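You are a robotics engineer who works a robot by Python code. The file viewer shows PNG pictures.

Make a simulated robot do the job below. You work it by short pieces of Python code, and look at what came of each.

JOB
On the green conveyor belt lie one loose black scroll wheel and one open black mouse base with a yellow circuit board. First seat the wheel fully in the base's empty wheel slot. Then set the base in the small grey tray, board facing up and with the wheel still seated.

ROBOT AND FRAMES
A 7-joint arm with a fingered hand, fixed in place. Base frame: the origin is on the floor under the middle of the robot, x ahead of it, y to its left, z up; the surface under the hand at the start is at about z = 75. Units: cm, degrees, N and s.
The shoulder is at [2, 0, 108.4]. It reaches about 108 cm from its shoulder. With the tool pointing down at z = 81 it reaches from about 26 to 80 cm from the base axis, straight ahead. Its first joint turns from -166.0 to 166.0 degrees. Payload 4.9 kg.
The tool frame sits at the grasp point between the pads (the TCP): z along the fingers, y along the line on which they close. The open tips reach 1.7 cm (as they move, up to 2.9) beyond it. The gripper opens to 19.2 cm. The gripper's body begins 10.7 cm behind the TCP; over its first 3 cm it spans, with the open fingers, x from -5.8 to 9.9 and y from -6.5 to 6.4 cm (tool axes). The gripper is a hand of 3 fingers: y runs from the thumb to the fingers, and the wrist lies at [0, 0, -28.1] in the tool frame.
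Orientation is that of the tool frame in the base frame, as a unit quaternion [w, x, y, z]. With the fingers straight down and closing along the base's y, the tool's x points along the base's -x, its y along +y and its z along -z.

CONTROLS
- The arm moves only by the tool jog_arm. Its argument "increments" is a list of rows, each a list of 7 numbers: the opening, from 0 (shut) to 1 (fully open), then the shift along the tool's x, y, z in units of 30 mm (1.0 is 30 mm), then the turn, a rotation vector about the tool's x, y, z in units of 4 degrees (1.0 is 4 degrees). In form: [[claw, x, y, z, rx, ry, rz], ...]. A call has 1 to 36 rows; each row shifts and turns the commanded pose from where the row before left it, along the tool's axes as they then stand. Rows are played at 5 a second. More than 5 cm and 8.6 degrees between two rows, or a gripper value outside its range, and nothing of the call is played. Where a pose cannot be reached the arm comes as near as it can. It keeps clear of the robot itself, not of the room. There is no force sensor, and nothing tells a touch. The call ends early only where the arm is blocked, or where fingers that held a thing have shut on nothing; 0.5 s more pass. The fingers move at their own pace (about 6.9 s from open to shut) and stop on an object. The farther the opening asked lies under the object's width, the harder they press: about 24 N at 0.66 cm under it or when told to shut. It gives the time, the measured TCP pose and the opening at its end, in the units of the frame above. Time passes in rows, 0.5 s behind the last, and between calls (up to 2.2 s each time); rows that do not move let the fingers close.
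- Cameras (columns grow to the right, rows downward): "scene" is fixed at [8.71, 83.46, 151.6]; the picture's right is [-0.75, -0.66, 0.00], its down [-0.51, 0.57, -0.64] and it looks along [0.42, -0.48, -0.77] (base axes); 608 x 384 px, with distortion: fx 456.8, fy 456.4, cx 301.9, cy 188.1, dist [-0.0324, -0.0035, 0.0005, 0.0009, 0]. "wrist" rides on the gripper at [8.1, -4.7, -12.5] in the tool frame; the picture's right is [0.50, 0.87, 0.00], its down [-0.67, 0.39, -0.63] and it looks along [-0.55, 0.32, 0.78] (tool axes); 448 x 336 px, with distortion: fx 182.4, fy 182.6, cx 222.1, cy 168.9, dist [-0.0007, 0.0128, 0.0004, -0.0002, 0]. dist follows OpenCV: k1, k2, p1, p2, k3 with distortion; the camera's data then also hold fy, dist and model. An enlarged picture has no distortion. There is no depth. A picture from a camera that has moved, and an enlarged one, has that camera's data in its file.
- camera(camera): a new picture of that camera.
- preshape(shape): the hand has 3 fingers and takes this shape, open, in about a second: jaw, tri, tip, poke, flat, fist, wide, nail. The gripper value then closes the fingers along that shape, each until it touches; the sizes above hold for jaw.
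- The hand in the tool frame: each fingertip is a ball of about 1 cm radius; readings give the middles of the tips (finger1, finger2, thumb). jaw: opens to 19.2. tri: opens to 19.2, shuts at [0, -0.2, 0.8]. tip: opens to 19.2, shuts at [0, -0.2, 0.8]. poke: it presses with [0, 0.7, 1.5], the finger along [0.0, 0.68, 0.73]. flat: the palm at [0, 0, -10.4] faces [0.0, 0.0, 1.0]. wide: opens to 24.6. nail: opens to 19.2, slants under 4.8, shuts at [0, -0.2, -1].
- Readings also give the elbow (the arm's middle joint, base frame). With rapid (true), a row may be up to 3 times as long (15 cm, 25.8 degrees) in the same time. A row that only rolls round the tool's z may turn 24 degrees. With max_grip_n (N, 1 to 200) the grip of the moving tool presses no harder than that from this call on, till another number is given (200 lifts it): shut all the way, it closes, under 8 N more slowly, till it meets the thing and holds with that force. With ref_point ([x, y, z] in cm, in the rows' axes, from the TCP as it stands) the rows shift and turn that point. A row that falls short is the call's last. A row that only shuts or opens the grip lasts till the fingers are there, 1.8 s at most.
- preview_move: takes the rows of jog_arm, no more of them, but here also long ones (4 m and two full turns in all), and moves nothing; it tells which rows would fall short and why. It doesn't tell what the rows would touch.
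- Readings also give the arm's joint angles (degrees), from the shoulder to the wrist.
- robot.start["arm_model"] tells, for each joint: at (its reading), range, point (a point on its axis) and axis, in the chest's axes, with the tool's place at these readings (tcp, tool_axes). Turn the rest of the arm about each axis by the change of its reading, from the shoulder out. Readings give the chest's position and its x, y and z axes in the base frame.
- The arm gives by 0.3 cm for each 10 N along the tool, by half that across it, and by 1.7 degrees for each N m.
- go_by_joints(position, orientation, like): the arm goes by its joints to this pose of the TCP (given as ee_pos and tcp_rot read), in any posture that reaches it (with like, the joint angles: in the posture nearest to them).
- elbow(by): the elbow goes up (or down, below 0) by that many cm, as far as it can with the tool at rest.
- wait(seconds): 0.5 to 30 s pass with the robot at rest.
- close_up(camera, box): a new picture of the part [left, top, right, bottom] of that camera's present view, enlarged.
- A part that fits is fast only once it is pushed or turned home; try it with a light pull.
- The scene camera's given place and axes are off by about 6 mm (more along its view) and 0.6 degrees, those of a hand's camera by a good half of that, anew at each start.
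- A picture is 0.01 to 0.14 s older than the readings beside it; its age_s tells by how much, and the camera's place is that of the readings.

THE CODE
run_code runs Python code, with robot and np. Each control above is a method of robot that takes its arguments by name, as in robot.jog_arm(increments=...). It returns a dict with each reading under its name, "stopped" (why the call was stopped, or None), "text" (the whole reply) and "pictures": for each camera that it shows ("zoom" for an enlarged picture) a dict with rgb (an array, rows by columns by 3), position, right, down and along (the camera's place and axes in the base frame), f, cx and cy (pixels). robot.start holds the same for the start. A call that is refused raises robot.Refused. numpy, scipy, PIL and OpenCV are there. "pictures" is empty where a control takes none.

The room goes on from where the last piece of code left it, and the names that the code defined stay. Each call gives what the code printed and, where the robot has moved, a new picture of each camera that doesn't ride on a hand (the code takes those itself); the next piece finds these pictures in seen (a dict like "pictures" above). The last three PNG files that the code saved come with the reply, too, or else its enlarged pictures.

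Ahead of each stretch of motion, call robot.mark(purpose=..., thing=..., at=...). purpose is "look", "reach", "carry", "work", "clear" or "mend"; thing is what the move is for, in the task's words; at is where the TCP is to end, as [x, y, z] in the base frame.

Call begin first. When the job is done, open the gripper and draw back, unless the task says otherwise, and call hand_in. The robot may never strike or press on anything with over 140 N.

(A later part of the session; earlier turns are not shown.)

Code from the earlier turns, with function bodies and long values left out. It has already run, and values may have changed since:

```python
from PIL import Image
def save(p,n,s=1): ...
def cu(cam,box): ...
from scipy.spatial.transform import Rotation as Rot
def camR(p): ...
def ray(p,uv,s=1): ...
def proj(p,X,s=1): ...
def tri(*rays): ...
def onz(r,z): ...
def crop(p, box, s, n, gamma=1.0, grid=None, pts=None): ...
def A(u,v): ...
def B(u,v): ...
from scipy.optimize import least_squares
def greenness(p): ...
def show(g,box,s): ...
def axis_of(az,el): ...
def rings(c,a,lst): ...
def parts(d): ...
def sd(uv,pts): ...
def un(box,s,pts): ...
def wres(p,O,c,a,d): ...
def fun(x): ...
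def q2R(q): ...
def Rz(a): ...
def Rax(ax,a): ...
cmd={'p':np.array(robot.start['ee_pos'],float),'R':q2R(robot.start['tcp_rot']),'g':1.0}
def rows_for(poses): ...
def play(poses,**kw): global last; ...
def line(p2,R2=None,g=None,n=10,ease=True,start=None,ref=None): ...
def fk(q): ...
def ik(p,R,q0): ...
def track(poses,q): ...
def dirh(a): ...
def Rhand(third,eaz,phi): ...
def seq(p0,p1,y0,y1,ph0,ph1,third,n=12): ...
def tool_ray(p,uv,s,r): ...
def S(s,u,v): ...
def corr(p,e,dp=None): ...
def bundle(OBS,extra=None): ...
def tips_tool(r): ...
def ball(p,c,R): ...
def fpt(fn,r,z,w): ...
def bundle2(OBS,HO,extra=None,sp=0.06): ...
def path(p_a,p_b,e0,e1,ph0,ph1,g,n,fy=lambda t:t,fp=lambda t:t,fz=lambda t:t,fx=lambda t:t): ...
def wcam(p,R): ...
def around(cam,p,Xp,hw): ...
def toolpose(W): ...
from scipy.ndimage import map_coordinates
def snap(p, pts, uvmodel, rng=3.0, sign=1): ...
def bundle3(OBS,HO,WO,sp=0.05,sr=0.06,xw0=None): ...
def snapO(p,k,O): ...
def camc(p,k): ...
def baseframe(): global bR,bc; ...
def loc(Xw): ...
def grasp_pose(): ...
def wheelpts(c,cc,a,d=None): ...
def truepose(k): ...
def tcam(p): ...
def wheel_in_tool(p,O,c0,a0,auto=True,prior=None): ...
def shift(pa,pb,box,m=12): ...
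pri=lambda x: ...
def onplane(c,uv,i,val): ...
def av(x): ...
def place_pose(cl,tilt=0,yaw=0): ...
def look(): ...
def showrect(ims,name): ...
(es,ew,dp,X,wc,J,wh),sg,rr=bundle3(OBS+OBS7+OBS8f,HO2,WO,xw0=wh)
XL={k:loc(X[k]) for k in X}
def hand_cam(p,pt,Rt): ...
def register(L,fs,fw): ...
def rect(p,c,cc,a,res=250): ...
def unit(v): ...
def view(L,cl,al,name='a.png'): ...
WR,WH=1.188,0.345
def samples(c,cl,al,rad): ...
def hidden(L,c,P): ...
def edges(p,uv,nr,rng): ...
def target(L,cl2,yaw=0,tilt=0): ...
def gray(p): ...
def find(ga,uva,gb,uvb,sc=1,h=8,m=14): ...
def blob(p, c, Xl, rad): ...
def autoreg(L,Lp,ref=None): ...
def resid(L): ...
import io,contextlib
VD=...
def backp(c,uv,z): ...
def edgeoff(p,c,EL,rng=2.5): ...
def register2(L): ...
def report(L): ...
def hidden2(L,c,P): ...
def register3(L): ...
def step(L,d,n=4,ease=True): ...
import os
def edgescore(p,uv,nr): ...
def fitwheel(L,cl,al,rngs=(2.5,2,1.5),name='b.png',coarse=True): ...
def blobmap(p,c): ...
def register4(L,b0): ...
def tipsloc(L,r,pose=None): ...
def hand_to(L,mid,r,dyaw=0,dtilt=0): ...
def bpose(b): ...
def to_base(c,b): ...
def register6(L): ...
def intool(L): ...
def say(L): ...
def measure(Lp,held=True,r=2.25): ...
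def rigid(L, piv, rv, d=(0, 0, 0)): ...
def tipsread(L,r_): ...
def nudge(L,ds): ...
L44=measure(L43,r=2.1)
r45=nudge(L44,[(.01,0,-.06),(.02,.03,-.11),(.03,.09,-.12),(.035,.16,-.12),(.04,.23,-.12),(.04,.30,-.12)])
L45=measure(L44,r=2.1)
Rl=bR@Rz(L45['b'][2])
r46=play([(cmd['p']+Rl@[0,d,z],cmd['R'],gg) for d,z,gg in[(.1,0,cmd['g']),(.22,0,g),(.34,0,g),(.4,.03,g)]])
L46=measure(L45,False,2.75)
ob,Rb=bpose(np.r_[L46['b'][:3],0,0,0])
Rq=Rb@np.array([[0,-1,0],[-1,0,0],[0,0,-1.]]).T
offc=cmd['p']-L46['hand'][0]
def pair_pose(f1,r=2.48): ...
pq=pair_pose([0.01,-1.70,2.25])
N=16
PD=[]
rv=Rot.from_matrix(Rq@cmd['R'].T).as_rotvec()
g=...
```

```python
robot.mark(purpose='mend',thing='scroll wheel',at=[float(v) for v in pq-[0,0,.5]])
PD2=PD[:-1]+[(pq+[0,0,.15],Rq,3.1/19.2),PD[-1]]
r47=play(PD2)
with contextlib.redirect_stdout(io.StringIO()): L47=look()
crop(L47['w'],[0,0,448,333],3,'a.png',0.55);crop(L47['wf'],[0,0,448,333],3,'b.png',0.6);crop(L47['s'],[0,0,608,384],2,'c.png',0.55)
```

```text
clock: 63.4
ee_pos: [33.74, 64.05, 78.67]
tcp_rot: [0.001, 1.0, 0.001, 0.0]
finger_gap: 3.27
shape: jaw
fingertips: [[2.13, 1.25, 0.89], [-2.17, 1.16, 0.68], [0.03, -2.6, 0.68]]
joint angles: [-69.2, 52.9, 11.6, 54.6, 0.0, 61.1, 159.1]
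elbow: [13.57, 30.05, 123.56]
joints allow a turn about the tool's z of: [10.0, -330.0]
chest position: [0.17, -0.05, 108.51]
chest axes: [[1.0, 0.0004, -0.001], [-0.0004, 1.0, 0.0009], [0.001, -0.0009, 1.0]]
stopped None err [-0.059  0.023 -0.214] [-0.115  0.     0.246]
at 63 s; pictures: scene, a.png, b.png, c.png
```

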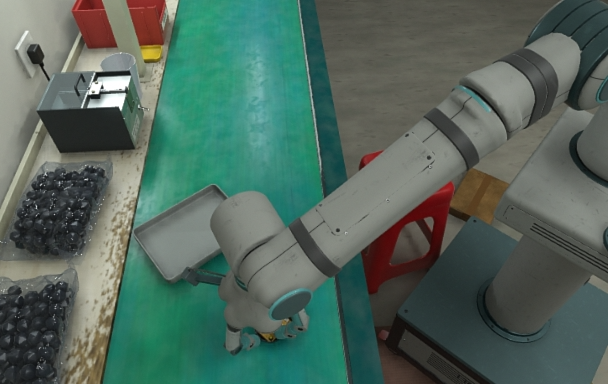

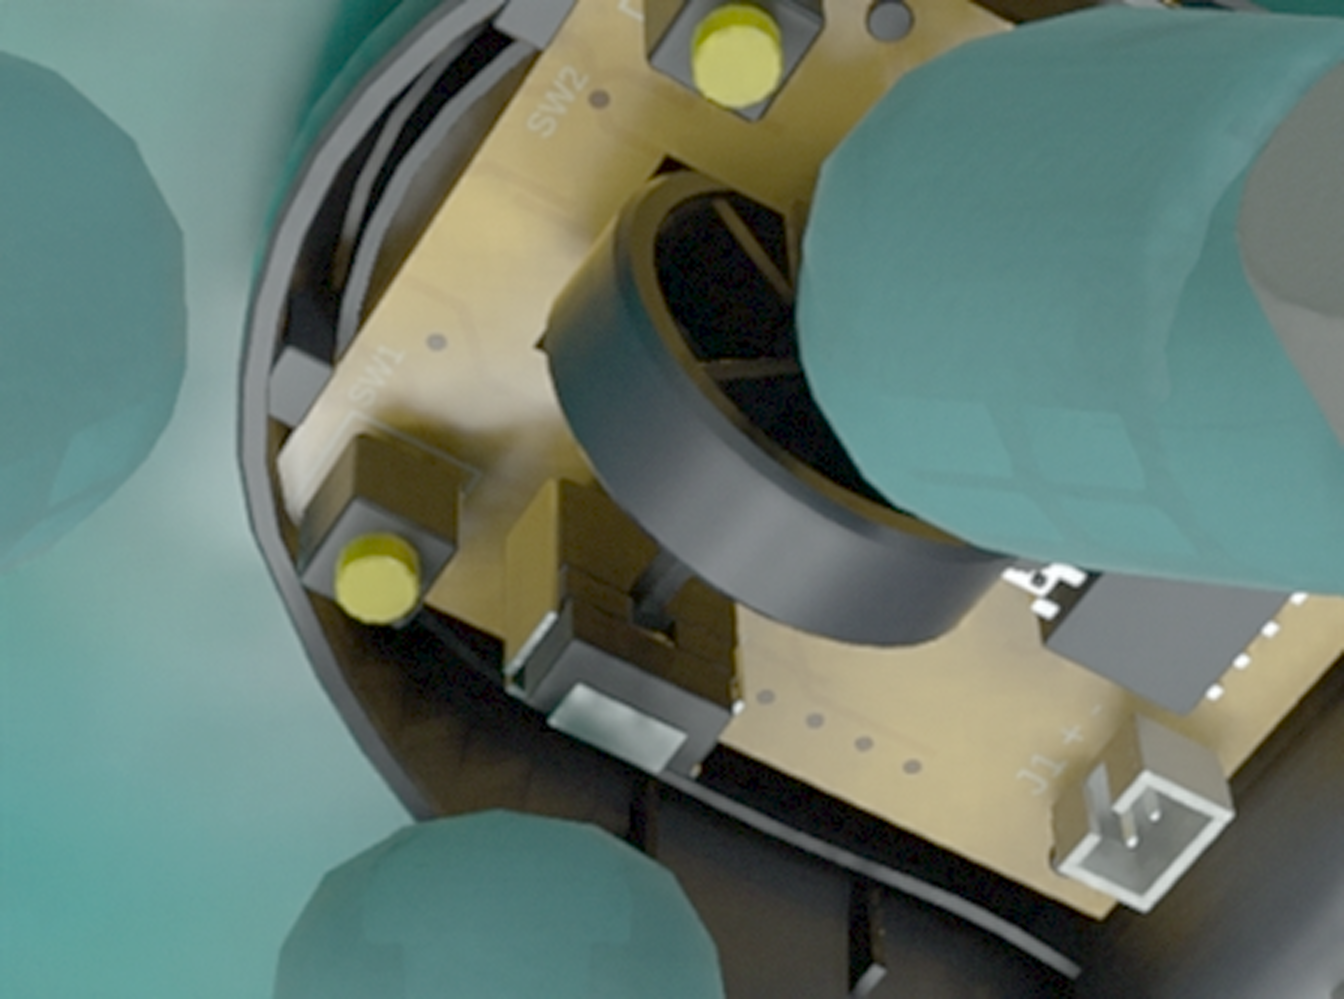

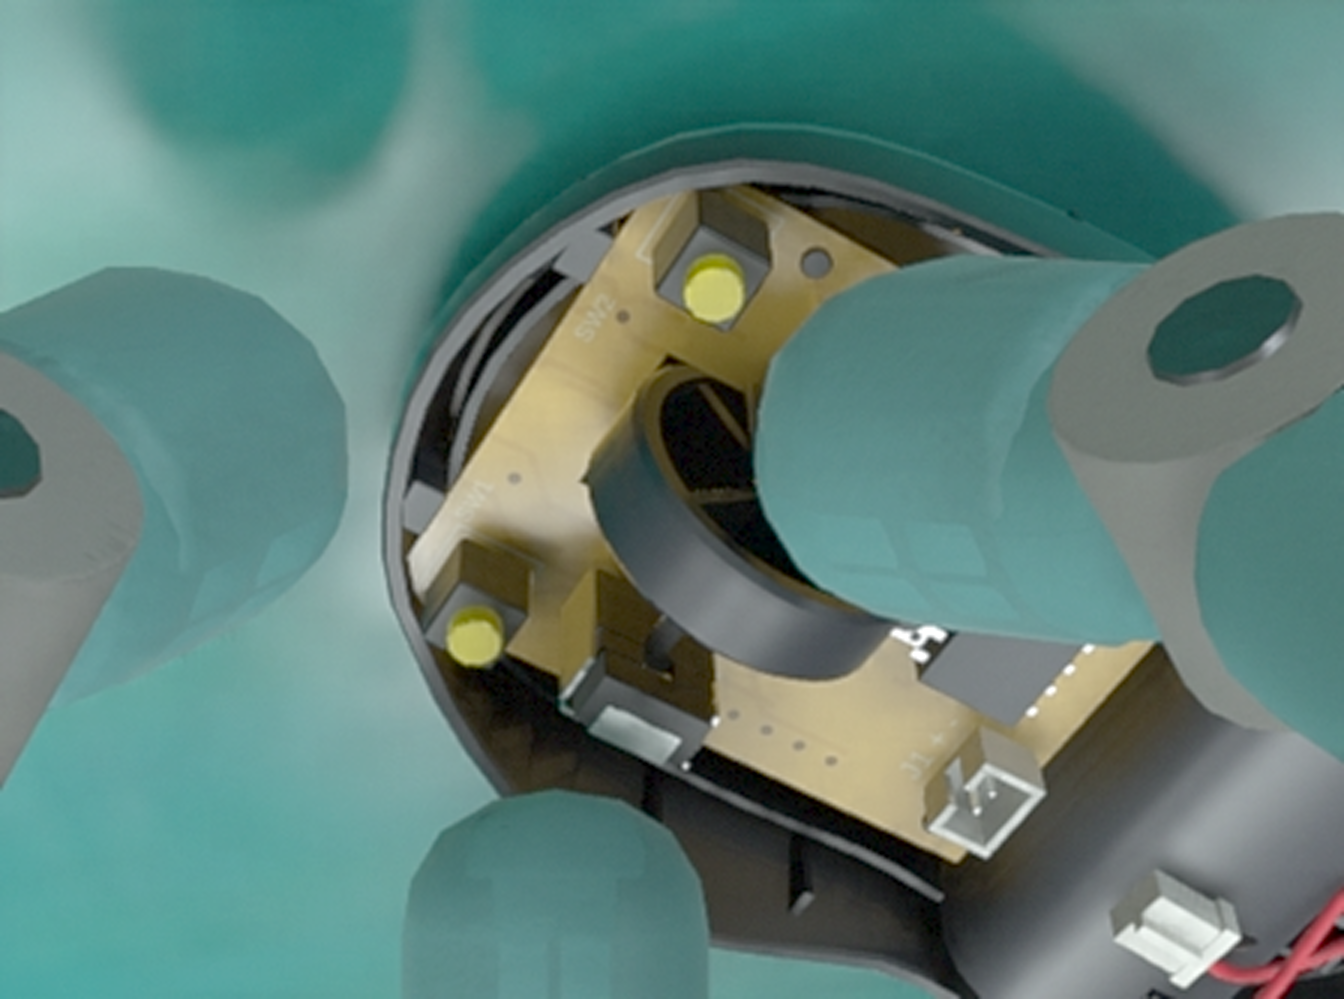

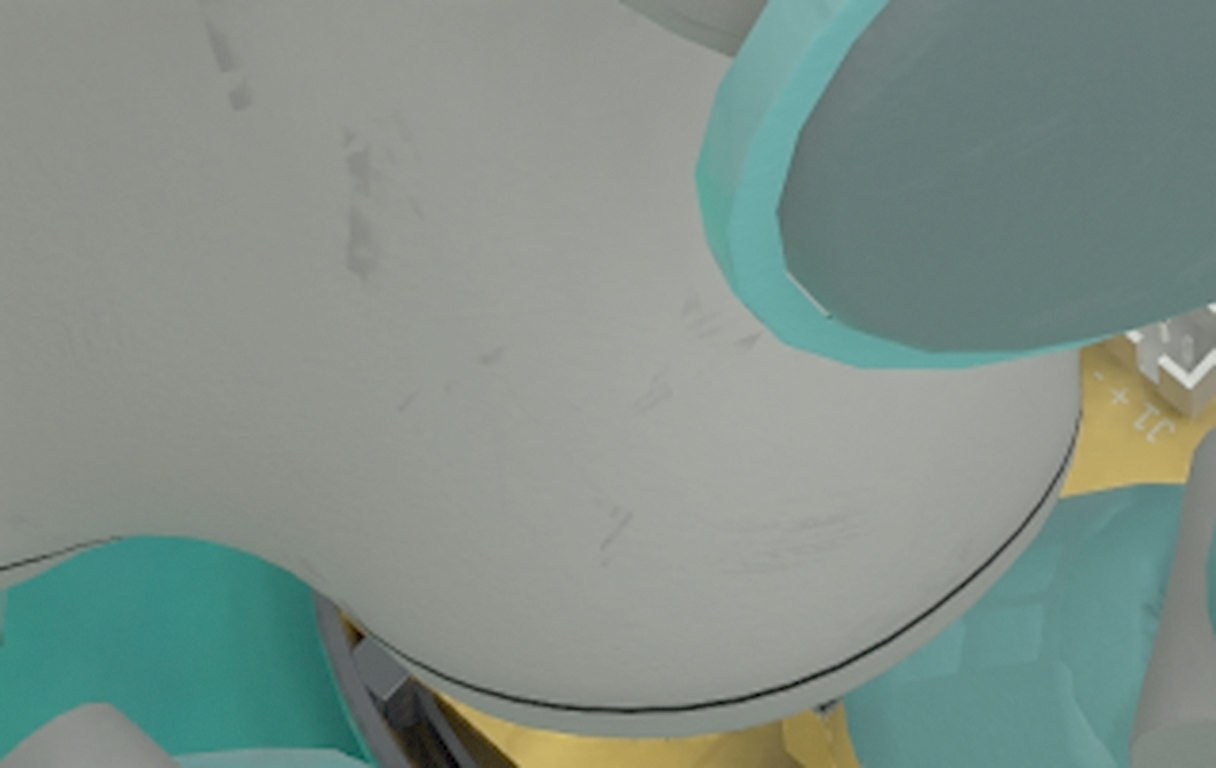

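```python
def avg(cam,box,n=4):
    ps=[robot.close_up(camera=cam,box=box)['pictures']['zoom'] for i in range(n)];p=dict(ps[-1]);p['rgb']=np.mean([np.asarray(q['rgb'],np.float32) for q in ps],0);return p
def blob2(p,c,Xl,rad=.045):
    q=dict(p);im=np.asarray(p['rgb'],np.float32);u,v=proj(c,Xl)[0]
    if not(8<u<im.shape[1]-9 and 8<v<im.shape[0]-9): return None
    m=np.median(im[int(v)-7:int(v)+8,int(u)-7:int(u)+8,0]);q['rgb']=(im-m)*1.6+m;return blob(q,c,Xl,rad)
def regW(L,b0):
    pt,Rt=toolpose(L['W']);mk=lambda im,b:to_base(hand_cam(L[im],pt,Rt),b)
    V=np.array([XL[k] for k in VD]);b=np.r_[b0[:3],b0[3],0,0];M=blobmap(L['w'],mk('w',b));d=np.arange(-.5,.501,.015);D=np.stack([*np.meshgrid(d,d),0*np.add.outer(d,d)],-1).reshape(-1,3);best=(-1,)
    for ya in np.arange(-4,4.1,.5):
        for dz in(-.15,0,.15):
            bb=b+[0,0,ya,dz,0,0];sc=map_coordinates(M,proj(mk('w',bb),(V[None]+D[:,None]).reshape(-1,3)).T[::-1],order=1).reshape(len(D),-1).sum(1)
            if sc.max()>best[0]: e=Rz(bb[2])@D[sc.argmax()];best=(sc.max(),bb+[e[0],e[1],0,0,0,0])
    b=best[1]
    for it in range(3):
        pts=[(im,k,u) for im in('w','wf') for k in VD for u in[blob2(L[im],mk(im,b),XL[k])] if u is not None]
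        r=least_squares(lambda x:np.r_[np.concatenate([(proj(mk(im,x),XL[k])[0]-u)/.2 for im,k,u in pts]),x[3]/.15,x[4:]/.25],b,loss='soft_l1',f_scale=2);b=r.x
    L['b']=b;L['hand']=(pt,Rt);L['mk']=lambda p:to_base(hand_cam(p,pt,Rt),b);L['cw']=mk('w',b);print('base',b,'rms',np.std(r.fun).round(2),len(pts))
def wsamp(c,cl,al):
    d=unit(np.array(c['position'])-cl);n=unit(np.cross(al,d));n=n if n[0]>0 else -n;u=np.cross(n,al);u=u if u@d>0 else -u;P=[];Nn=[]
    for s,r,angs in[(0.315,WR-0.012,np.arange(-80,81,6)),(-0.36,WR-0.06,np.arange(96,125,6))]:
        for t in np.radians(angs): P.append(cl+s*al+r*(np.cos(t)*u+np.sin(t)*n));Nn.append(-np.sin(t)*u+np.cos(t)*n)
    for s in(-.2,-.1,0,.1,.2):
        for sg_ in(-1,1): P.append(cl+s*al+sg_*(WR+.004)*n);Nn.append(al)
    for s in(1.1,1.15,1.2,1.25):
        for sg_ in(-1,1): P.append(cl+s*al+sg_*.092*n);Nn.append(al)
    P=np.array(P);uv=proj(c,P);tg=proj(c,P+0.01*np.array(Nn))-uv;tg/=np.linalg.norm(tg,axis=1)[:,None];return P,uv,np.c_[-tg[:,1],tg[:,0]]
def fitW(L,cl,al):
    # one view: the axle is taken to lie on its support
    p,c=L['w'],L['cw']
    def un_(x): a=unit([x[2],1,x[3]]);return np.array([x[0],x[1],0.832+x[3]*(x[1]+(0.86 if x[3]<0 else 1.1))]),a
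    x=np.array([cl[0],cl[1],al[0],al[2]]);vis=~hidden(L,c,wsamp(c,cl,al)[0]);best=(-1,)
    for ya in np.radians(np.arange(-4.5,4.6,1.5)):
        for ti in np.radians(np.arange(-4.5,6.1,1.5)):
            c0,a0=un_([0,x[1],ya,ti]);P,uv,nr=wsamp(c,c0,a0);u0=proj(c,c0)[0]
            for df in np.arange(-.09,.091,.03):
                for dl in np.arange(-.3,.35,.02)-x[1]:
                    sc=edgescore(p,uv[vis]+proj(c,c0+[df,dl,0])[0]-u0,nr[vis]).sum()
                    if sc>best[0]: best=(sc,np.array([df,x[1]+dl,ya,ti]))
    x=best[1]
    for rng in(3,2,1.5):
        P,uv,nr=wsamp(c,*un_(x));e,m=edges(p,uv,nr,rng);ok=(m>1.2)&~hidden(L,c,P)
        def f(x):
            P,uv,nr=wsamp(c,*un_(x));return ((uv-e)*nr).sum(1)[ok]/.5
        r=least_squares(f,x,loss='cauchy');x=r.x
    L['cl'],L['al']=cl,al=un_(x);L['tip']=cl+1.345*al;print('centre',cl,'yaw,tilt',np.degrees([-al[0],al[2]]),'TIP',L['tip'],'med',np.median(abs(r.fun)).round(2))
    crop(p,[120,30,400,300],3,'a.png',0.55,pts=[(wsamp(c,cl,al)[1][ok],(255,0,0))])
def measureW(Lp,r=2.5,r_=None):
    L={'W':robot.camera(camera='wrist')['pictures']['wrist'],'w':avg('wrist',[196,130,260,178],2),'wf':avg('wrist',[180,112,276,184],1),'r':r,'cmd':(cmd['p'].copy(),cmd['R'].copy())}
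    regW(L,Lp['b']);fitW(L,Lp['cl'],Lp['al'])
    u,v=proj(L['mk'](L['W']),np.array([0,1.1,.84]))[0].round().astype(int);L['h']=avg('wrist',[int(u-8),int(v-6),int(u+8),int(v+6)],5);c=L['mk'](L['h'])
    q=dict(L['h']);q['rgb']=q['rgb']*3
    crop(q,[104,31,344,301],3,'b.png',0.6,pts=[(proj(c,np.array([[a,1.16,z] for a in(-.117,.117) for z in(.733,.95)])),(255,0,0))])
    Image.fromarray(np.hstack([np.array(Image.open(n)) for n in('a.png','b.png')])).save('a.png');os.remove('b.png')
    ob,Rb=bpose(L['b']);L['tips']=(L['hand'][0]+tips_tool(r)@L['hand'][1].T-ob)@Rb;print('tips',L['tips'].round(2).tolist())
    return L
L47=measureW(L46)
```

```text
base [0.001 1.132 9.259 0.173 0.076 0.136] rms 0.55 12
centre [ 0.015 -0.165  0.789] yaw,tilt [-0.863 -3.564] TIP [0.035 1.177 0.705] med 0.71
tips [[0.02, -1.73, 2.16], [-0.0, 2.6, 2.18], [3.76, 0.45, 2.18]]
at 63 s; pictures: a.png
```

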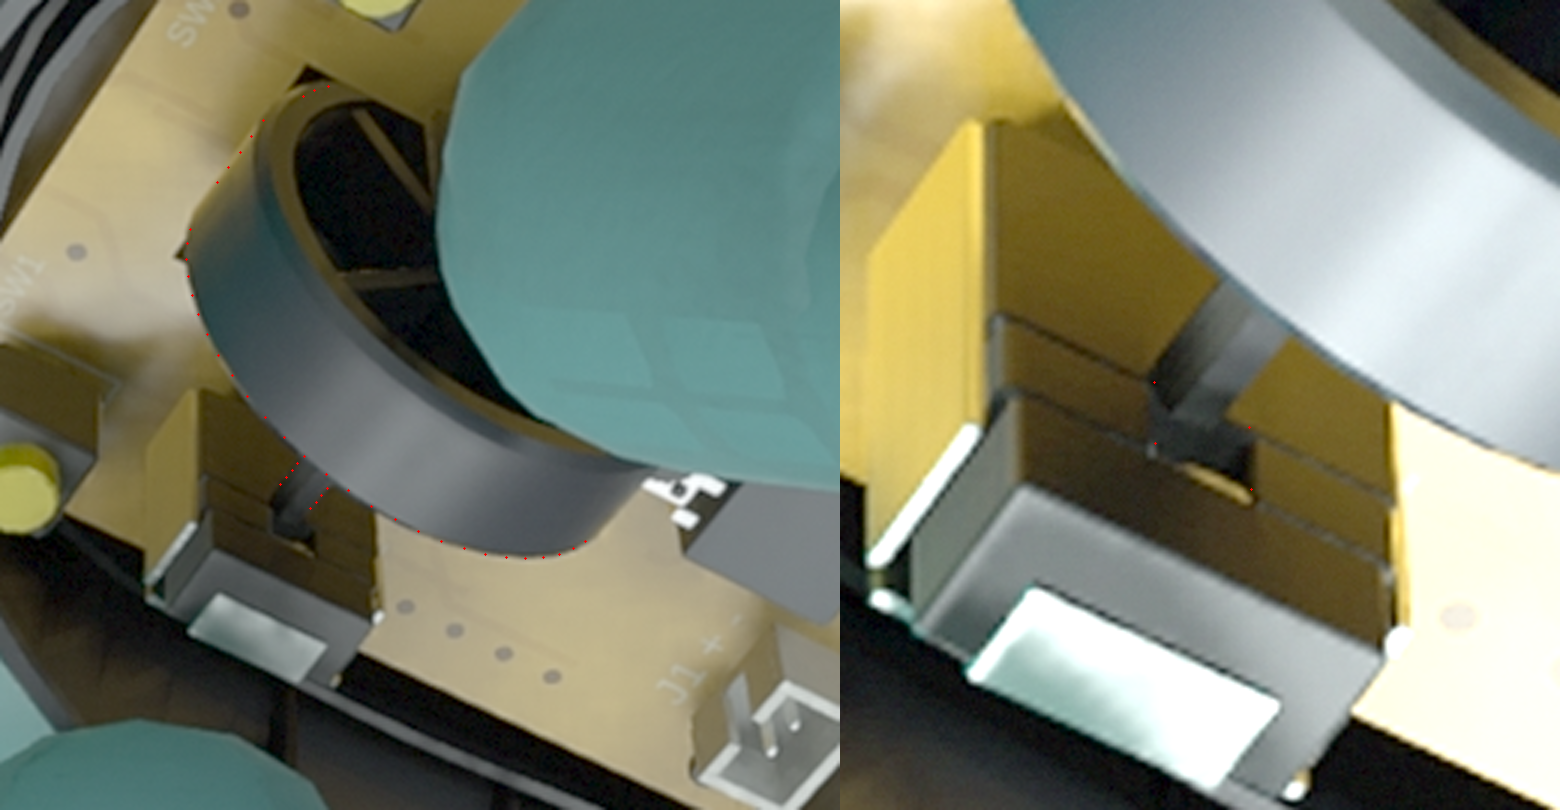

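```python
robot.mark(purpose='work',thing='scroll wheel',at=[float(v) for v in cmd['p']-[0,0,.45]])
r48=nudge(L47,[(-.01,.01,-.14),(-.015,.02,-.26),(-.02,.025,-.34),(-.02,.025,-.39)])
L48=measureW(L47)
```

```text
clock: 64.4
ee_pos: [33.67, 63.92, 78.39]
tcp_rot: [0.001, 1.0, 0.001, 0.0]
finger_gap: 3.27
shape: jaw
fingertips: [[2.13, 1.25, 0.89], [-2.17, 1.16, 0.68], [0.03, -2.6, 0.68]]
joint angles: [-69.2, 53.0, 11.7, 54.7, 0.0, 60.7, 159.1]
elbow: [13.67, 30.45, 123.55]
joints allow a turn about the tool's z of: [10.0, -330.0]
chest position: [0.17, -0.05, 108.51]
chest axes: [[1.0, 0.0004, -0.001], [-0.0004, 1.0, 0.0009], [0.001, -0.0009, 1.0]]
stopped None err [-0.104 -0.087 -0.104] [-0.115  0.     0.246]
base [-0.112  1.187  9.378 -0.026  0.005  0.097] rms 0.63 12
centre [ 0.009 -0.171  0.798] yaw,tilt [-1.481 -2.802] TIP [0.044 1.172 0.733] med 0.66
tips [[-0.04, -1.71, 1.8], [-0.05, 2.62, 1.82], [3.7, 0.47, 1.82]]
at 64 s; pictures: scene, a.png
```

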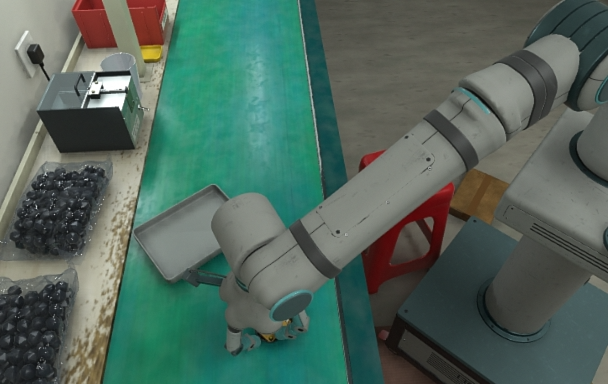

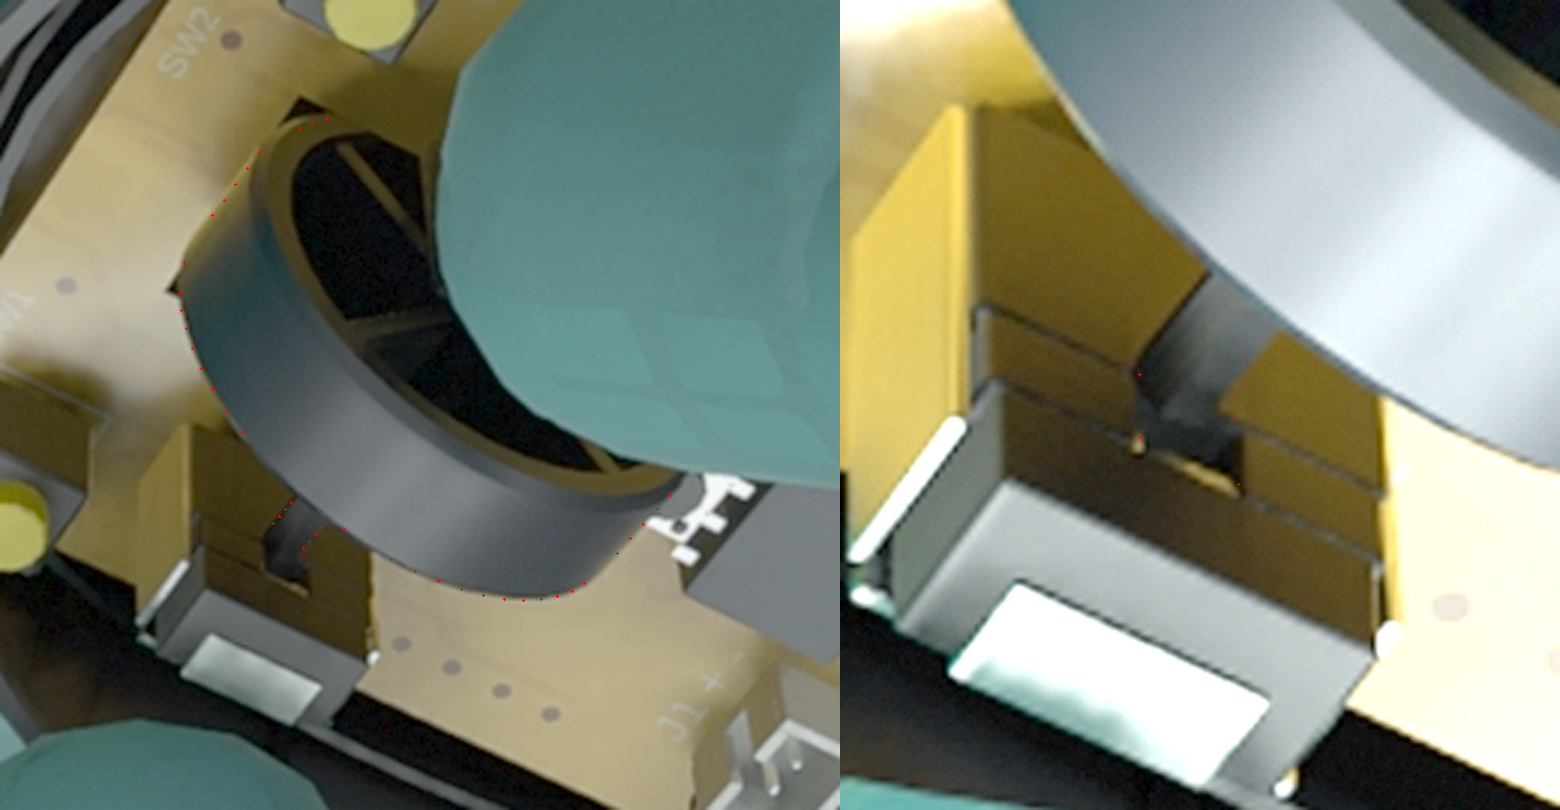

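```python
r49=nudge(L48,[(.005,-.01,-.04),(.01,-.015,-.075)])
L49=measureW(L48)
```

```text
clock: 65.0
ee_pos: [33.63, 63.99, 78.17]
tcp_rot: [0.001, 1.0, 0.001, 0.0]
finger_gap: 3.31
shape: jaw
fingertips: [[2.08, 1.22, 0.58], [-2.17, 1.16, 0.68], [0.03, -2.6, 0.68]]
joint angles: [-69.2, 53.2, 11.7, 54.6, 0.0, 60.7, 159.1]
elbow: [13.54, 30.32, 123.19]
joints allow a turn about the tool's z of: [10.0, -330.0]
chest position: [0.16, -0.05, 108.51]
chest axes: [[1.0, 0.0004, -0.001], [-0.0004, 1.0, 0.0009], [0.001, -0.0009, 1.0]]
stopped None err [-0.159 -0.027 -0.249] [-0.115  0.     0.246]
base [-0.159  1.114  9.754  0.158  0.041  0.268] rms 0.65 12
centre [ 0.009 -0.085  0.827] yaw,tilt [-0.265 -0.383] TIP [0.015 1.26  0.818] med 0.71
tips [[-0.02, -1.76, 1.75], [-0.01, 2.57, 1.76], [3.73, 0.39, 1.77]]
at 65 s; pictures: scene, a.png
```

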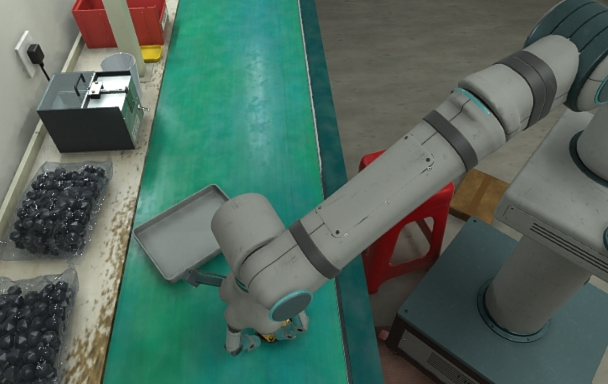

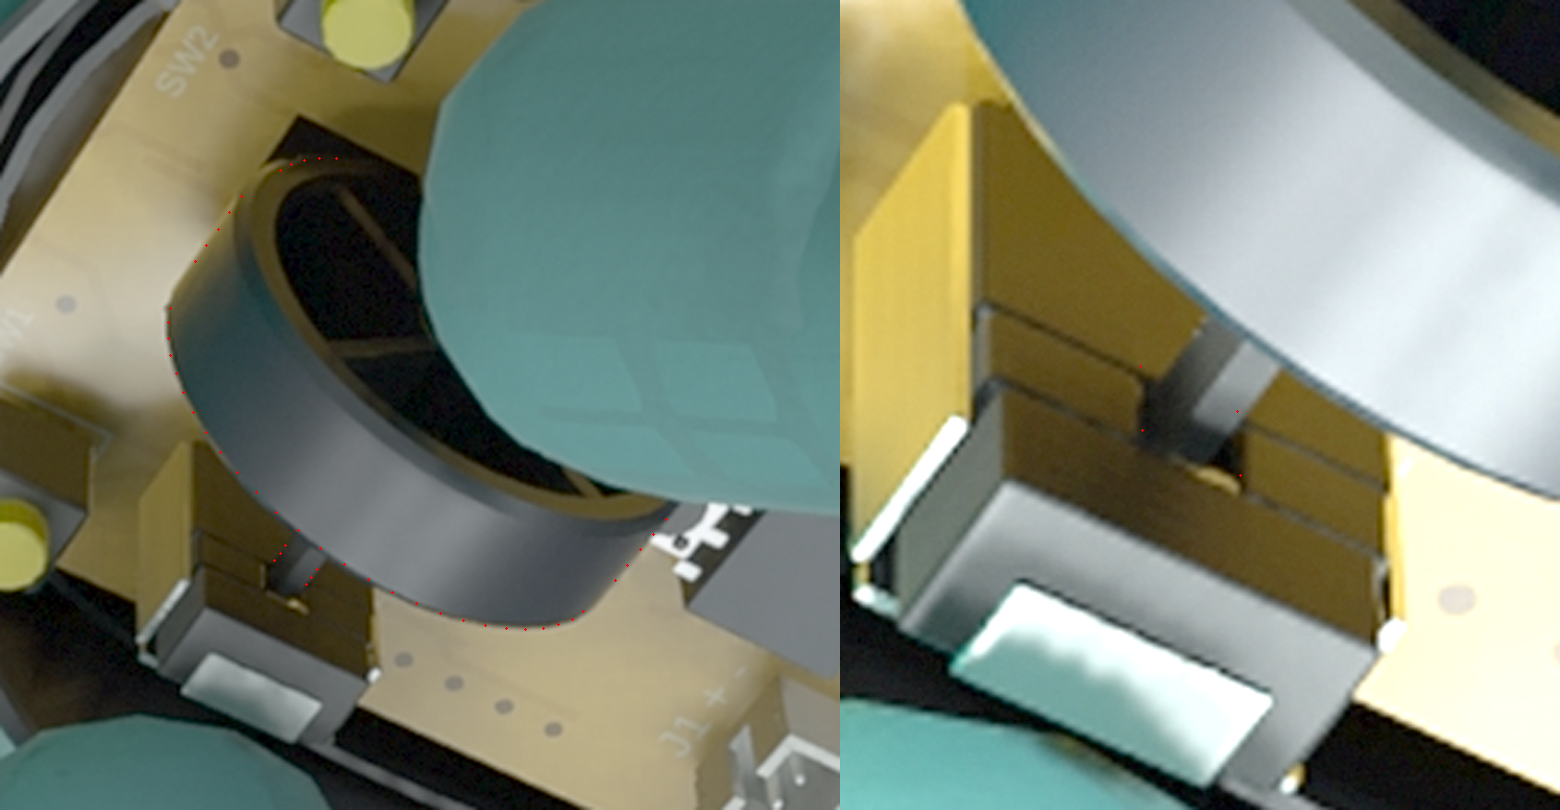

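```python
cmd['g']=2.1/19.2
r50=nudge(L49,[(-.05,0,0),(-.11,0.03,0),(-.16,0.05,0)])
L50=measureW(L49,2.2)
```

```text
clock: 66.3
ee_pos: [33.65, 63.93, 78.39]
tcp_rot: [0.001, 1.0, 0.001, 0.0]
finger_gap: 2.02
shape: jaw
fingertips: [[1.83, 0.96, 0.78], [-1.77, 1.0, 0.78], [-0.01, -2.13, 0.88]]
joint angles: [-69.2, 53.1, 11.7, 54.7, -0.1, 60.7, 159.2]
elbow: [13.71, 30.43, 123.33]
joints allow a turn about the tool's z of: [10.0, -330.0]
chest position: [0.16, -0.05, 108.51]
chest axes: [[1.0, 0.0004, -0.001], [-0.0004, 1.0, 0.001], [0.001, -0.001, 1.0]]
stopped None err [-0.09   0.073 -0.029] [-0.115  0.     0.246]
base [0.108 1.074 8.527 0.13  0.014 0.178] rms 0.58 12
centre [0.03  0.112 0.864] yaw,tilt [1.726 1.5  ] TIP [-0.01   1.456  0.899] med 0.5
tips [[0.02, -1.4, 1.81], [-0.05, 2.41, 1.83], [3.29, 0.57, 1.83]]
at 66 s; pictures: scene, a.png
```

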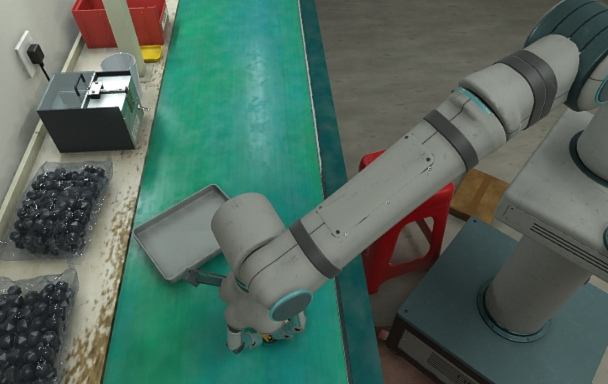

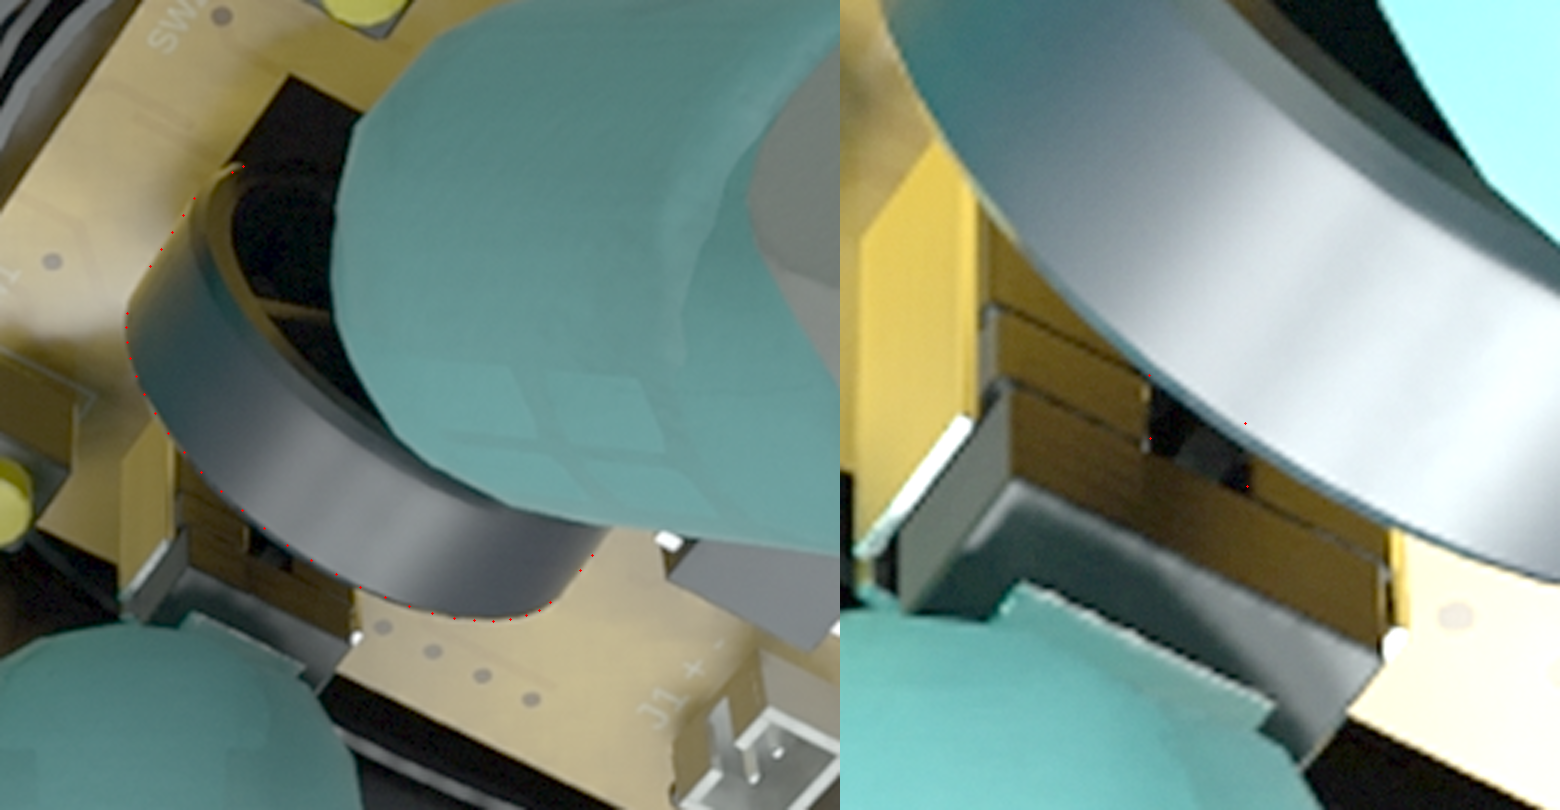

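```python
L51=measureW(L50,2.1)
cmd['g']=1.4/19.2
r52=nudge(L51,[(-.04,0.02,-.04),(-.09,0.05,-.07)])
L52=measureW(L51,1.95)
```

```text
base [0.108 1.074 8.525 0.13  0.015 0.169] rms 0.59 12
centre [0.031 0.112 0.864] yaw,tilt [1.722 1.507] TIP [-0.01   1.456  0.899] med 0.49
tips [[0.07, -1.31, 1.81], [0.0, 2.33, 1.83], [3.19, 0.57, 1.83]]
clock: 71.7
ee_pos: [33.68, 63.82, 78.26]
tcp_rot: [0.001, 1.0, 0.001, 0.0]
finger_gap: 2.08
shape: jaw
fingertips: [[1.81, 0.84, 0.86], [-1.59, 0.77, 0.7], [0.05, -1.67, 0.56]]
joint angles: [-69.2, 52.7, 11.9, 55.1, -0.1, 60.4, 159.2]
elbow: [13.25, 30.38, 123.67]
joints allow a turn about the tool's z of: [10.0, -330.0]
chest position: [0.16, -0.05, 108.51]
chest axes: [[1.0, 0.0004, -0.001], [-0.0004, 1.0, 0.001], [0.001, -0.001, 1.0]]
stopped None err [-0.009  0.052 -0.089] [-0.115  0.     0.246]
base [ 0.104  1.045  8.55   0.02  -0.07  -0.036] rms 0.52 10
centre [0.032 0.11  0.863] yaw,tilt [2.    1.466] TIP [-0.015  1.453  0.897] med 0.49
tips [[-0.07, -1.13, 1.72], [-0.13, 2.25, 1.73], [2.83, 0.61, 1.72]]
at 74 s; pictures: scene, a.png
```

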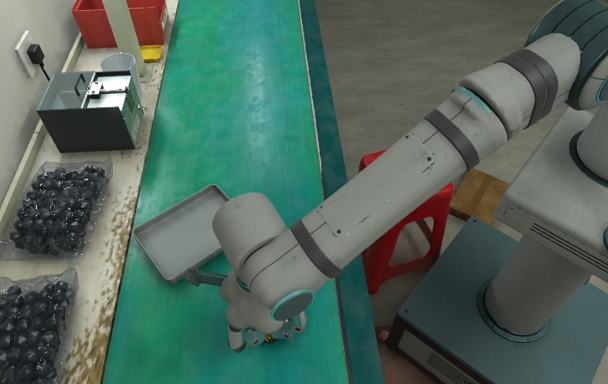

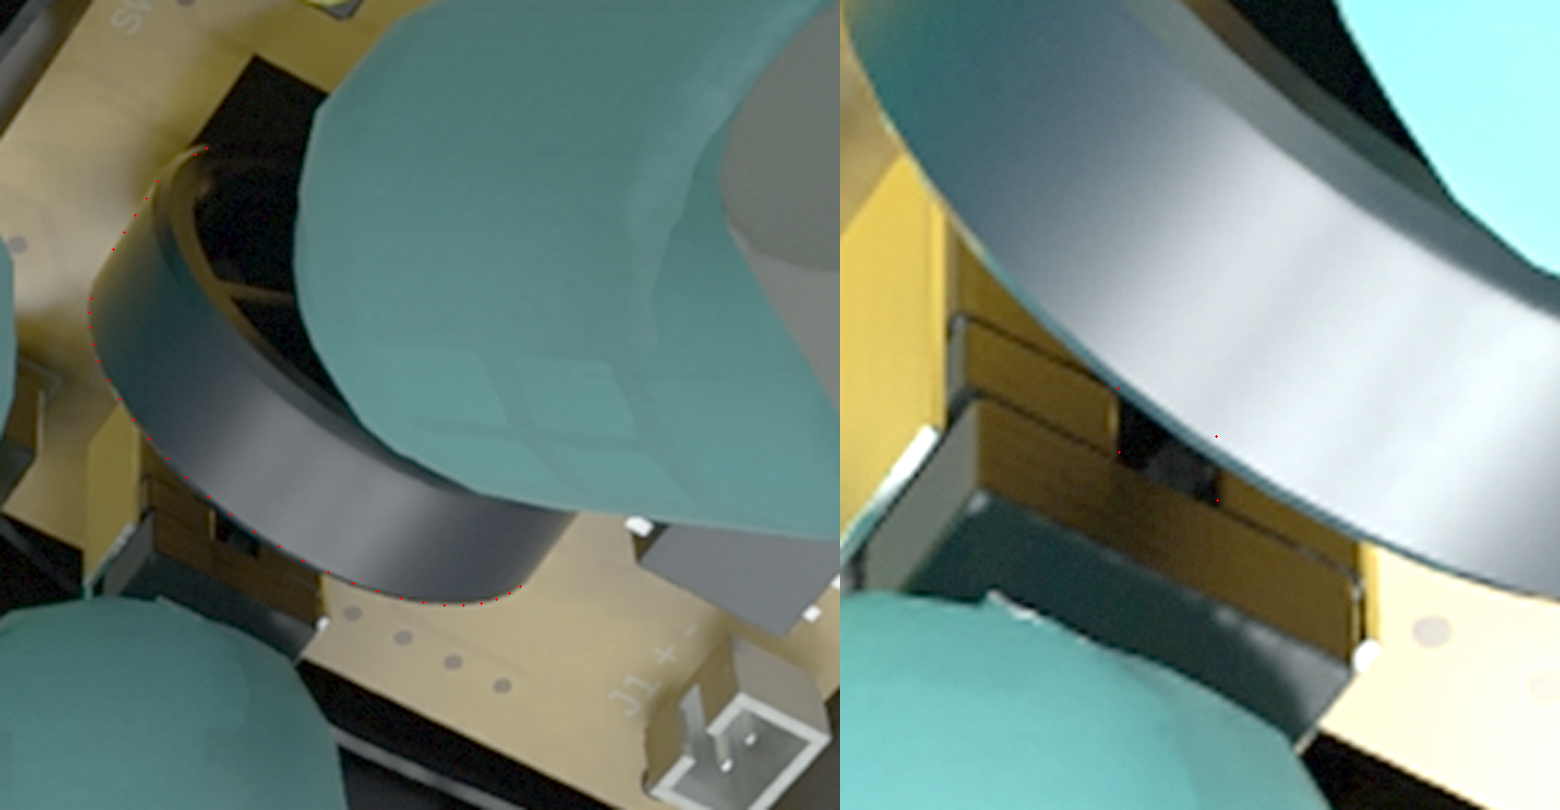

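```python
import inspect
print(cmd)
print({k:(v if not isinstance(v,dict) else '...') for k,v in L52.items()})
S=robot.camera(camera='scene'); W=robot.camera(camera='wrist')
print(W['text'])
save(S['pictures']['scene'],'s.png',2); save(W['pictures']['wrist'],'w.png',2)
```

```text
{'p': array([33.689, 63.768, 78.349]), 'R': array([[ 1.   , -0.002, -0.   ],
       [-0.002, -1.   ,  0.   ],
       [ 0.   ,  0.   , -1.   ]]), 'g': 0.07291666666666667}
{'W': '...', 'w': '...', 'wf': '...', 'r': 1.95, 'cmd': (array([33.689, 63.768, 78.349]), array([[ 1.   , -0.002, -0.   ],
       [-0.002, -1.   ,  0.   ],
       [ 0.   ,  0.   , -1.   ]])), 'b': array([ 0.104,  1.045,  8.55 ,  0.02 , -0.07 , -0.036]), 'hand': (array([33.634, 63.654, 78.23 ]), array([[ 1.   ,  0.002, -0.002],
       [ 0.002, -1.   , -0.001],
       [-0.002,  0.001, -1.   ]])), 'mk': <function regW.<locals>.<lambda> at 0x7faea78b56c0>, 'cw': '...', 'cl': array([0.032, 0.11 , 0.863]), 'al': array([-0.035,  0.999,  0.026]), 'tip': array([-0.015,  1.453,  0.897]), 'h': '...', 'tips': array([[-0.066, -1.128,  1.721],
       [-0.128,  2.249,  1.733],
       [ 2.827,  0.614,  1.724]])}
taken
at 76 s; pictures: s.png, w.png
```

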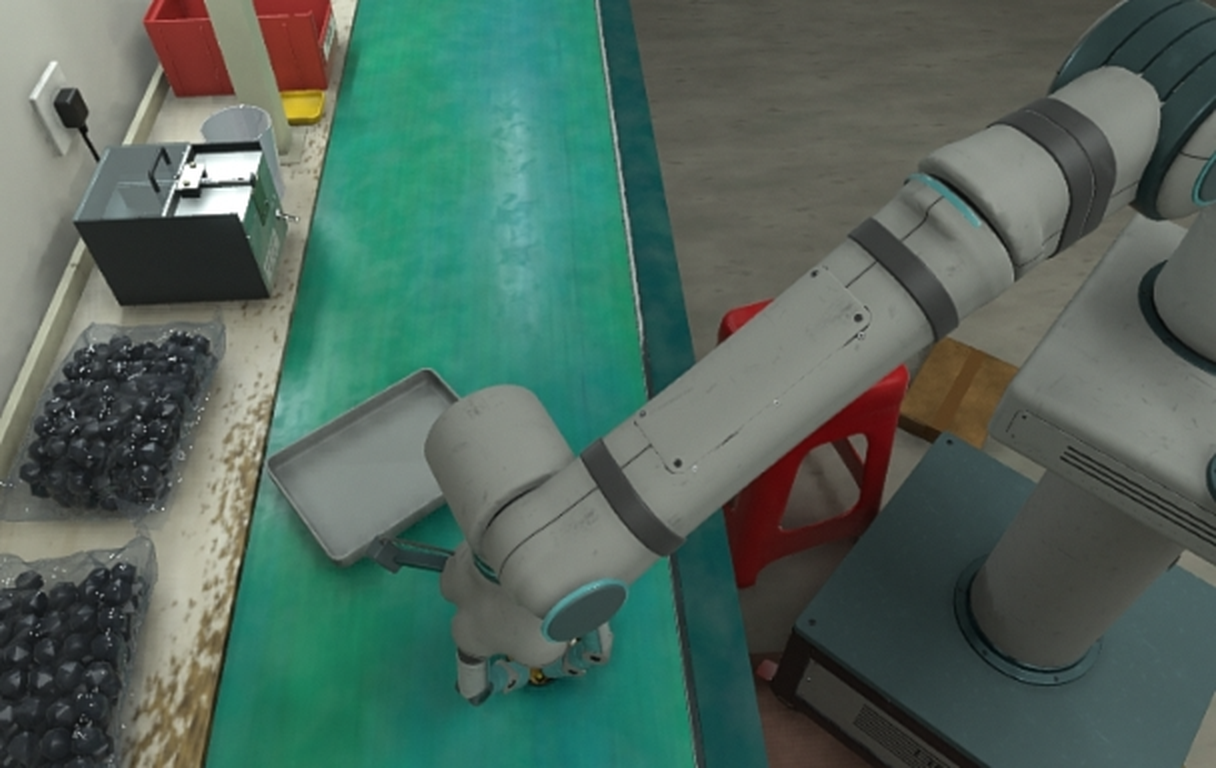

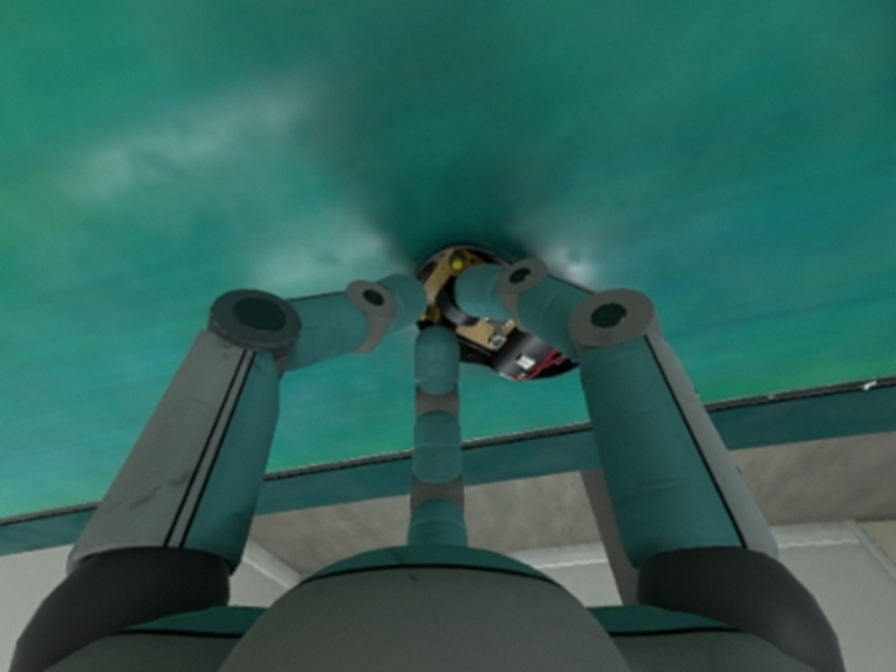

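```python
p0=cmd['p'].copy()
robot.mark(purpose='clear',thing='scroll wheel',at=[float(x) for x in p0+[0,0,0.9]])
g=5.0/19.2
r=play([(p0+[0,0,dz],cmd['R'],g) for dz in (0.4,0.7,0.85,0.9)])
L53=measureW(L52,r=3.45)
```

```text
clock: 76.9
ee_pos: [33.67, 63.74, 79.01]
tcp_rot: [0.001, 1.0, 0.001, 0.0]
finger_gap: 4.97
shape: jaw
fingertips: [[3.04, 1.66, 0.92], [-3.0, 1.66, 0.8], [0.01, -3.33, 0.81]]
joint angles: [-69.1, 52.1, 11.8, 55.3, 0.0, 61.0, 159.0]
elbow: [13.57, 30.04, 123.85]
joints allow a turn about the tool's z of: [10.0, -330.0]
chest position: [0.17, -0.05, 108.51]
chest axes: [[1.0, 0.0004, -0.001], [-0.0004, 1.0, 0.0009], [0.001, -0.0009, 1.0]]
stopped None err [-0.019 -0.028 -0.239] [-0.115  0.     0.246]
base [-0.085  1.271  9.639  0.042  0.07   0.121] rms 0.48 12
centre [-0.023  0.158  0.812] yaw,tilt [ 0.618 -1.142] TIP [-0.037  1.502  0.785] med 0.88
tips [[-0.8, -2.62, 2.53], [-0.8, 3.36, 2.54], [4.38, 0.37, 2.56]]
at 77 s; pictures: scene, a.png
```

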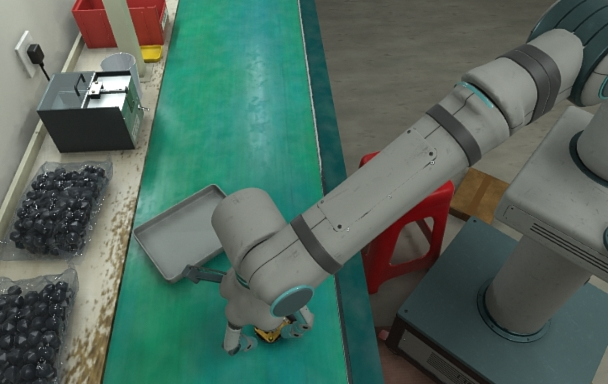

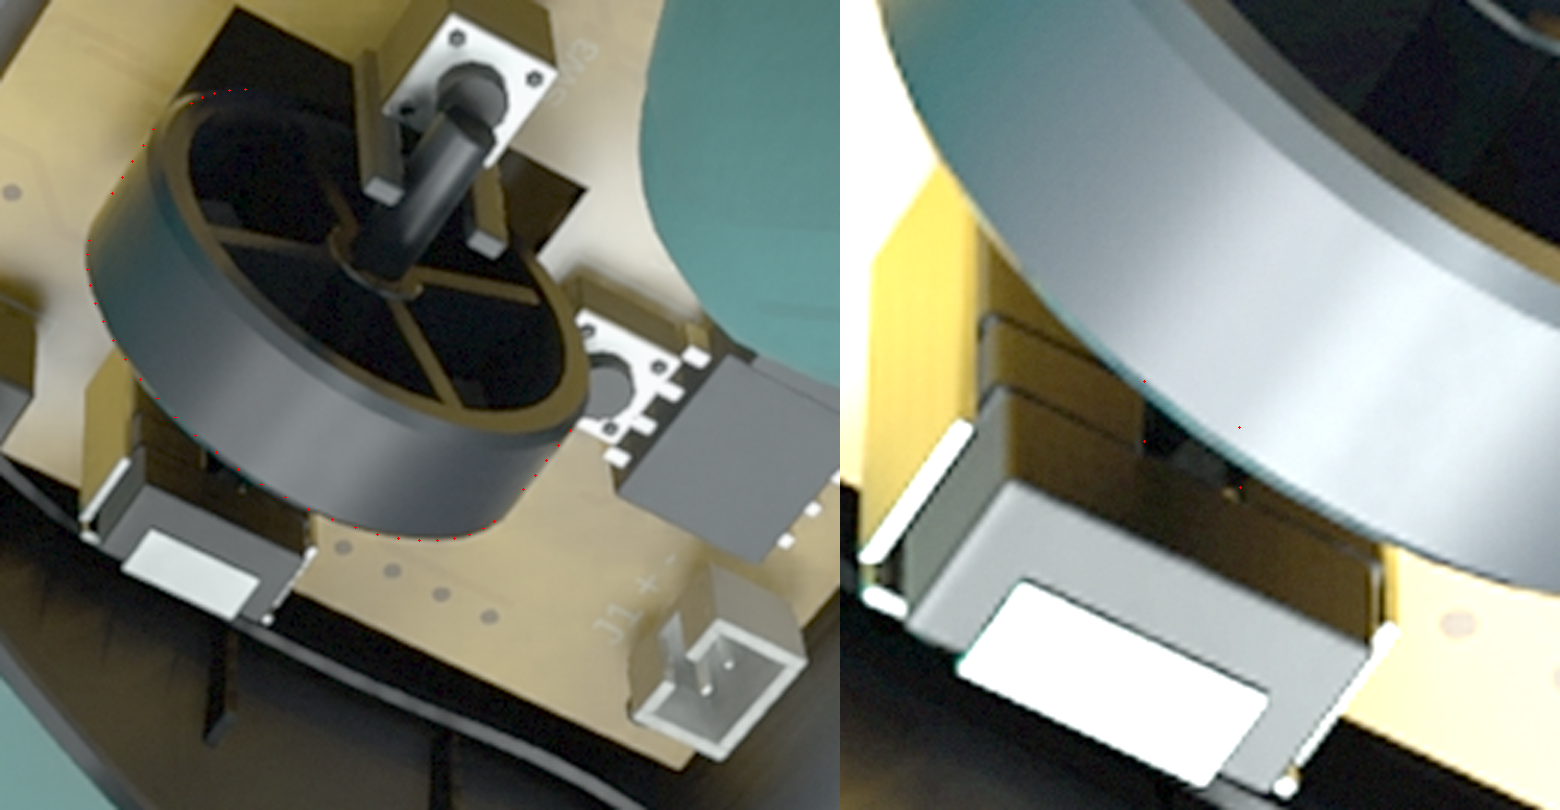

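```python
ob,Rb=bpose(L53['b']);print(ob,Rb, L53['hand'])
Sx=robot.camera(camera='scene')['pictures']['scene']
u,v=proj(corr(Sx,es),ob+Rb@[0,0.1,0.8])[0];print(u,v)
z=avg('scene',[int(u-24),int(v-15),int(u+24),int(v+15)],3)
crop(z,[0,0,608,384],2,'a.png',0.7)
Wx=L53['W'];cw=L53['mk'](Wx)
u,v=proj(cw,np.array([-3,0.1,0]))[0];print(u,v)
z2=avg('wrist',[int(u-56),int(v-42),int(u+56),int(v+42)],3)
rim=np.array([(-5.35,2.84,0.1),(-4.5,2.96,.38),(-3.65,2.93,.40),(-3.0,2.94,.44),(-2.2,3.05,.66),(-0.9,3.16,1.03),(0.2,2.94,.59),(1.13,2.5,.29),(1.66,2.03,.21),(2.09,1.33,.18),(2.29,.45,.23)])
rimR=rim*[1,-1,1]+[0,.22,0]
crop(z2,[0,0,448,336],3,'b.png',0.6,pts=[(proj(L53['mk'](z2),np.r_[rim,rimR]),(255,0,0))])
```

```text
[33.945 62.619 75.727] [[-0.003 -1.     0.001]
 [ 1.    -0.003  0.002]
 [-0.002  0.001  1.   ]] (array([33.577, 63.547, 79.069]), array([[ 1.   ,  0.003, -0.004],
       [ 0.003, -1.   ,  0.002],
       [-0.004, -0.002, -1.   ]]))
269.83512867871366 326.68596679909
253.25450512408256 156.60194668181902
at 77 s; pictures: a.png, b.png
```

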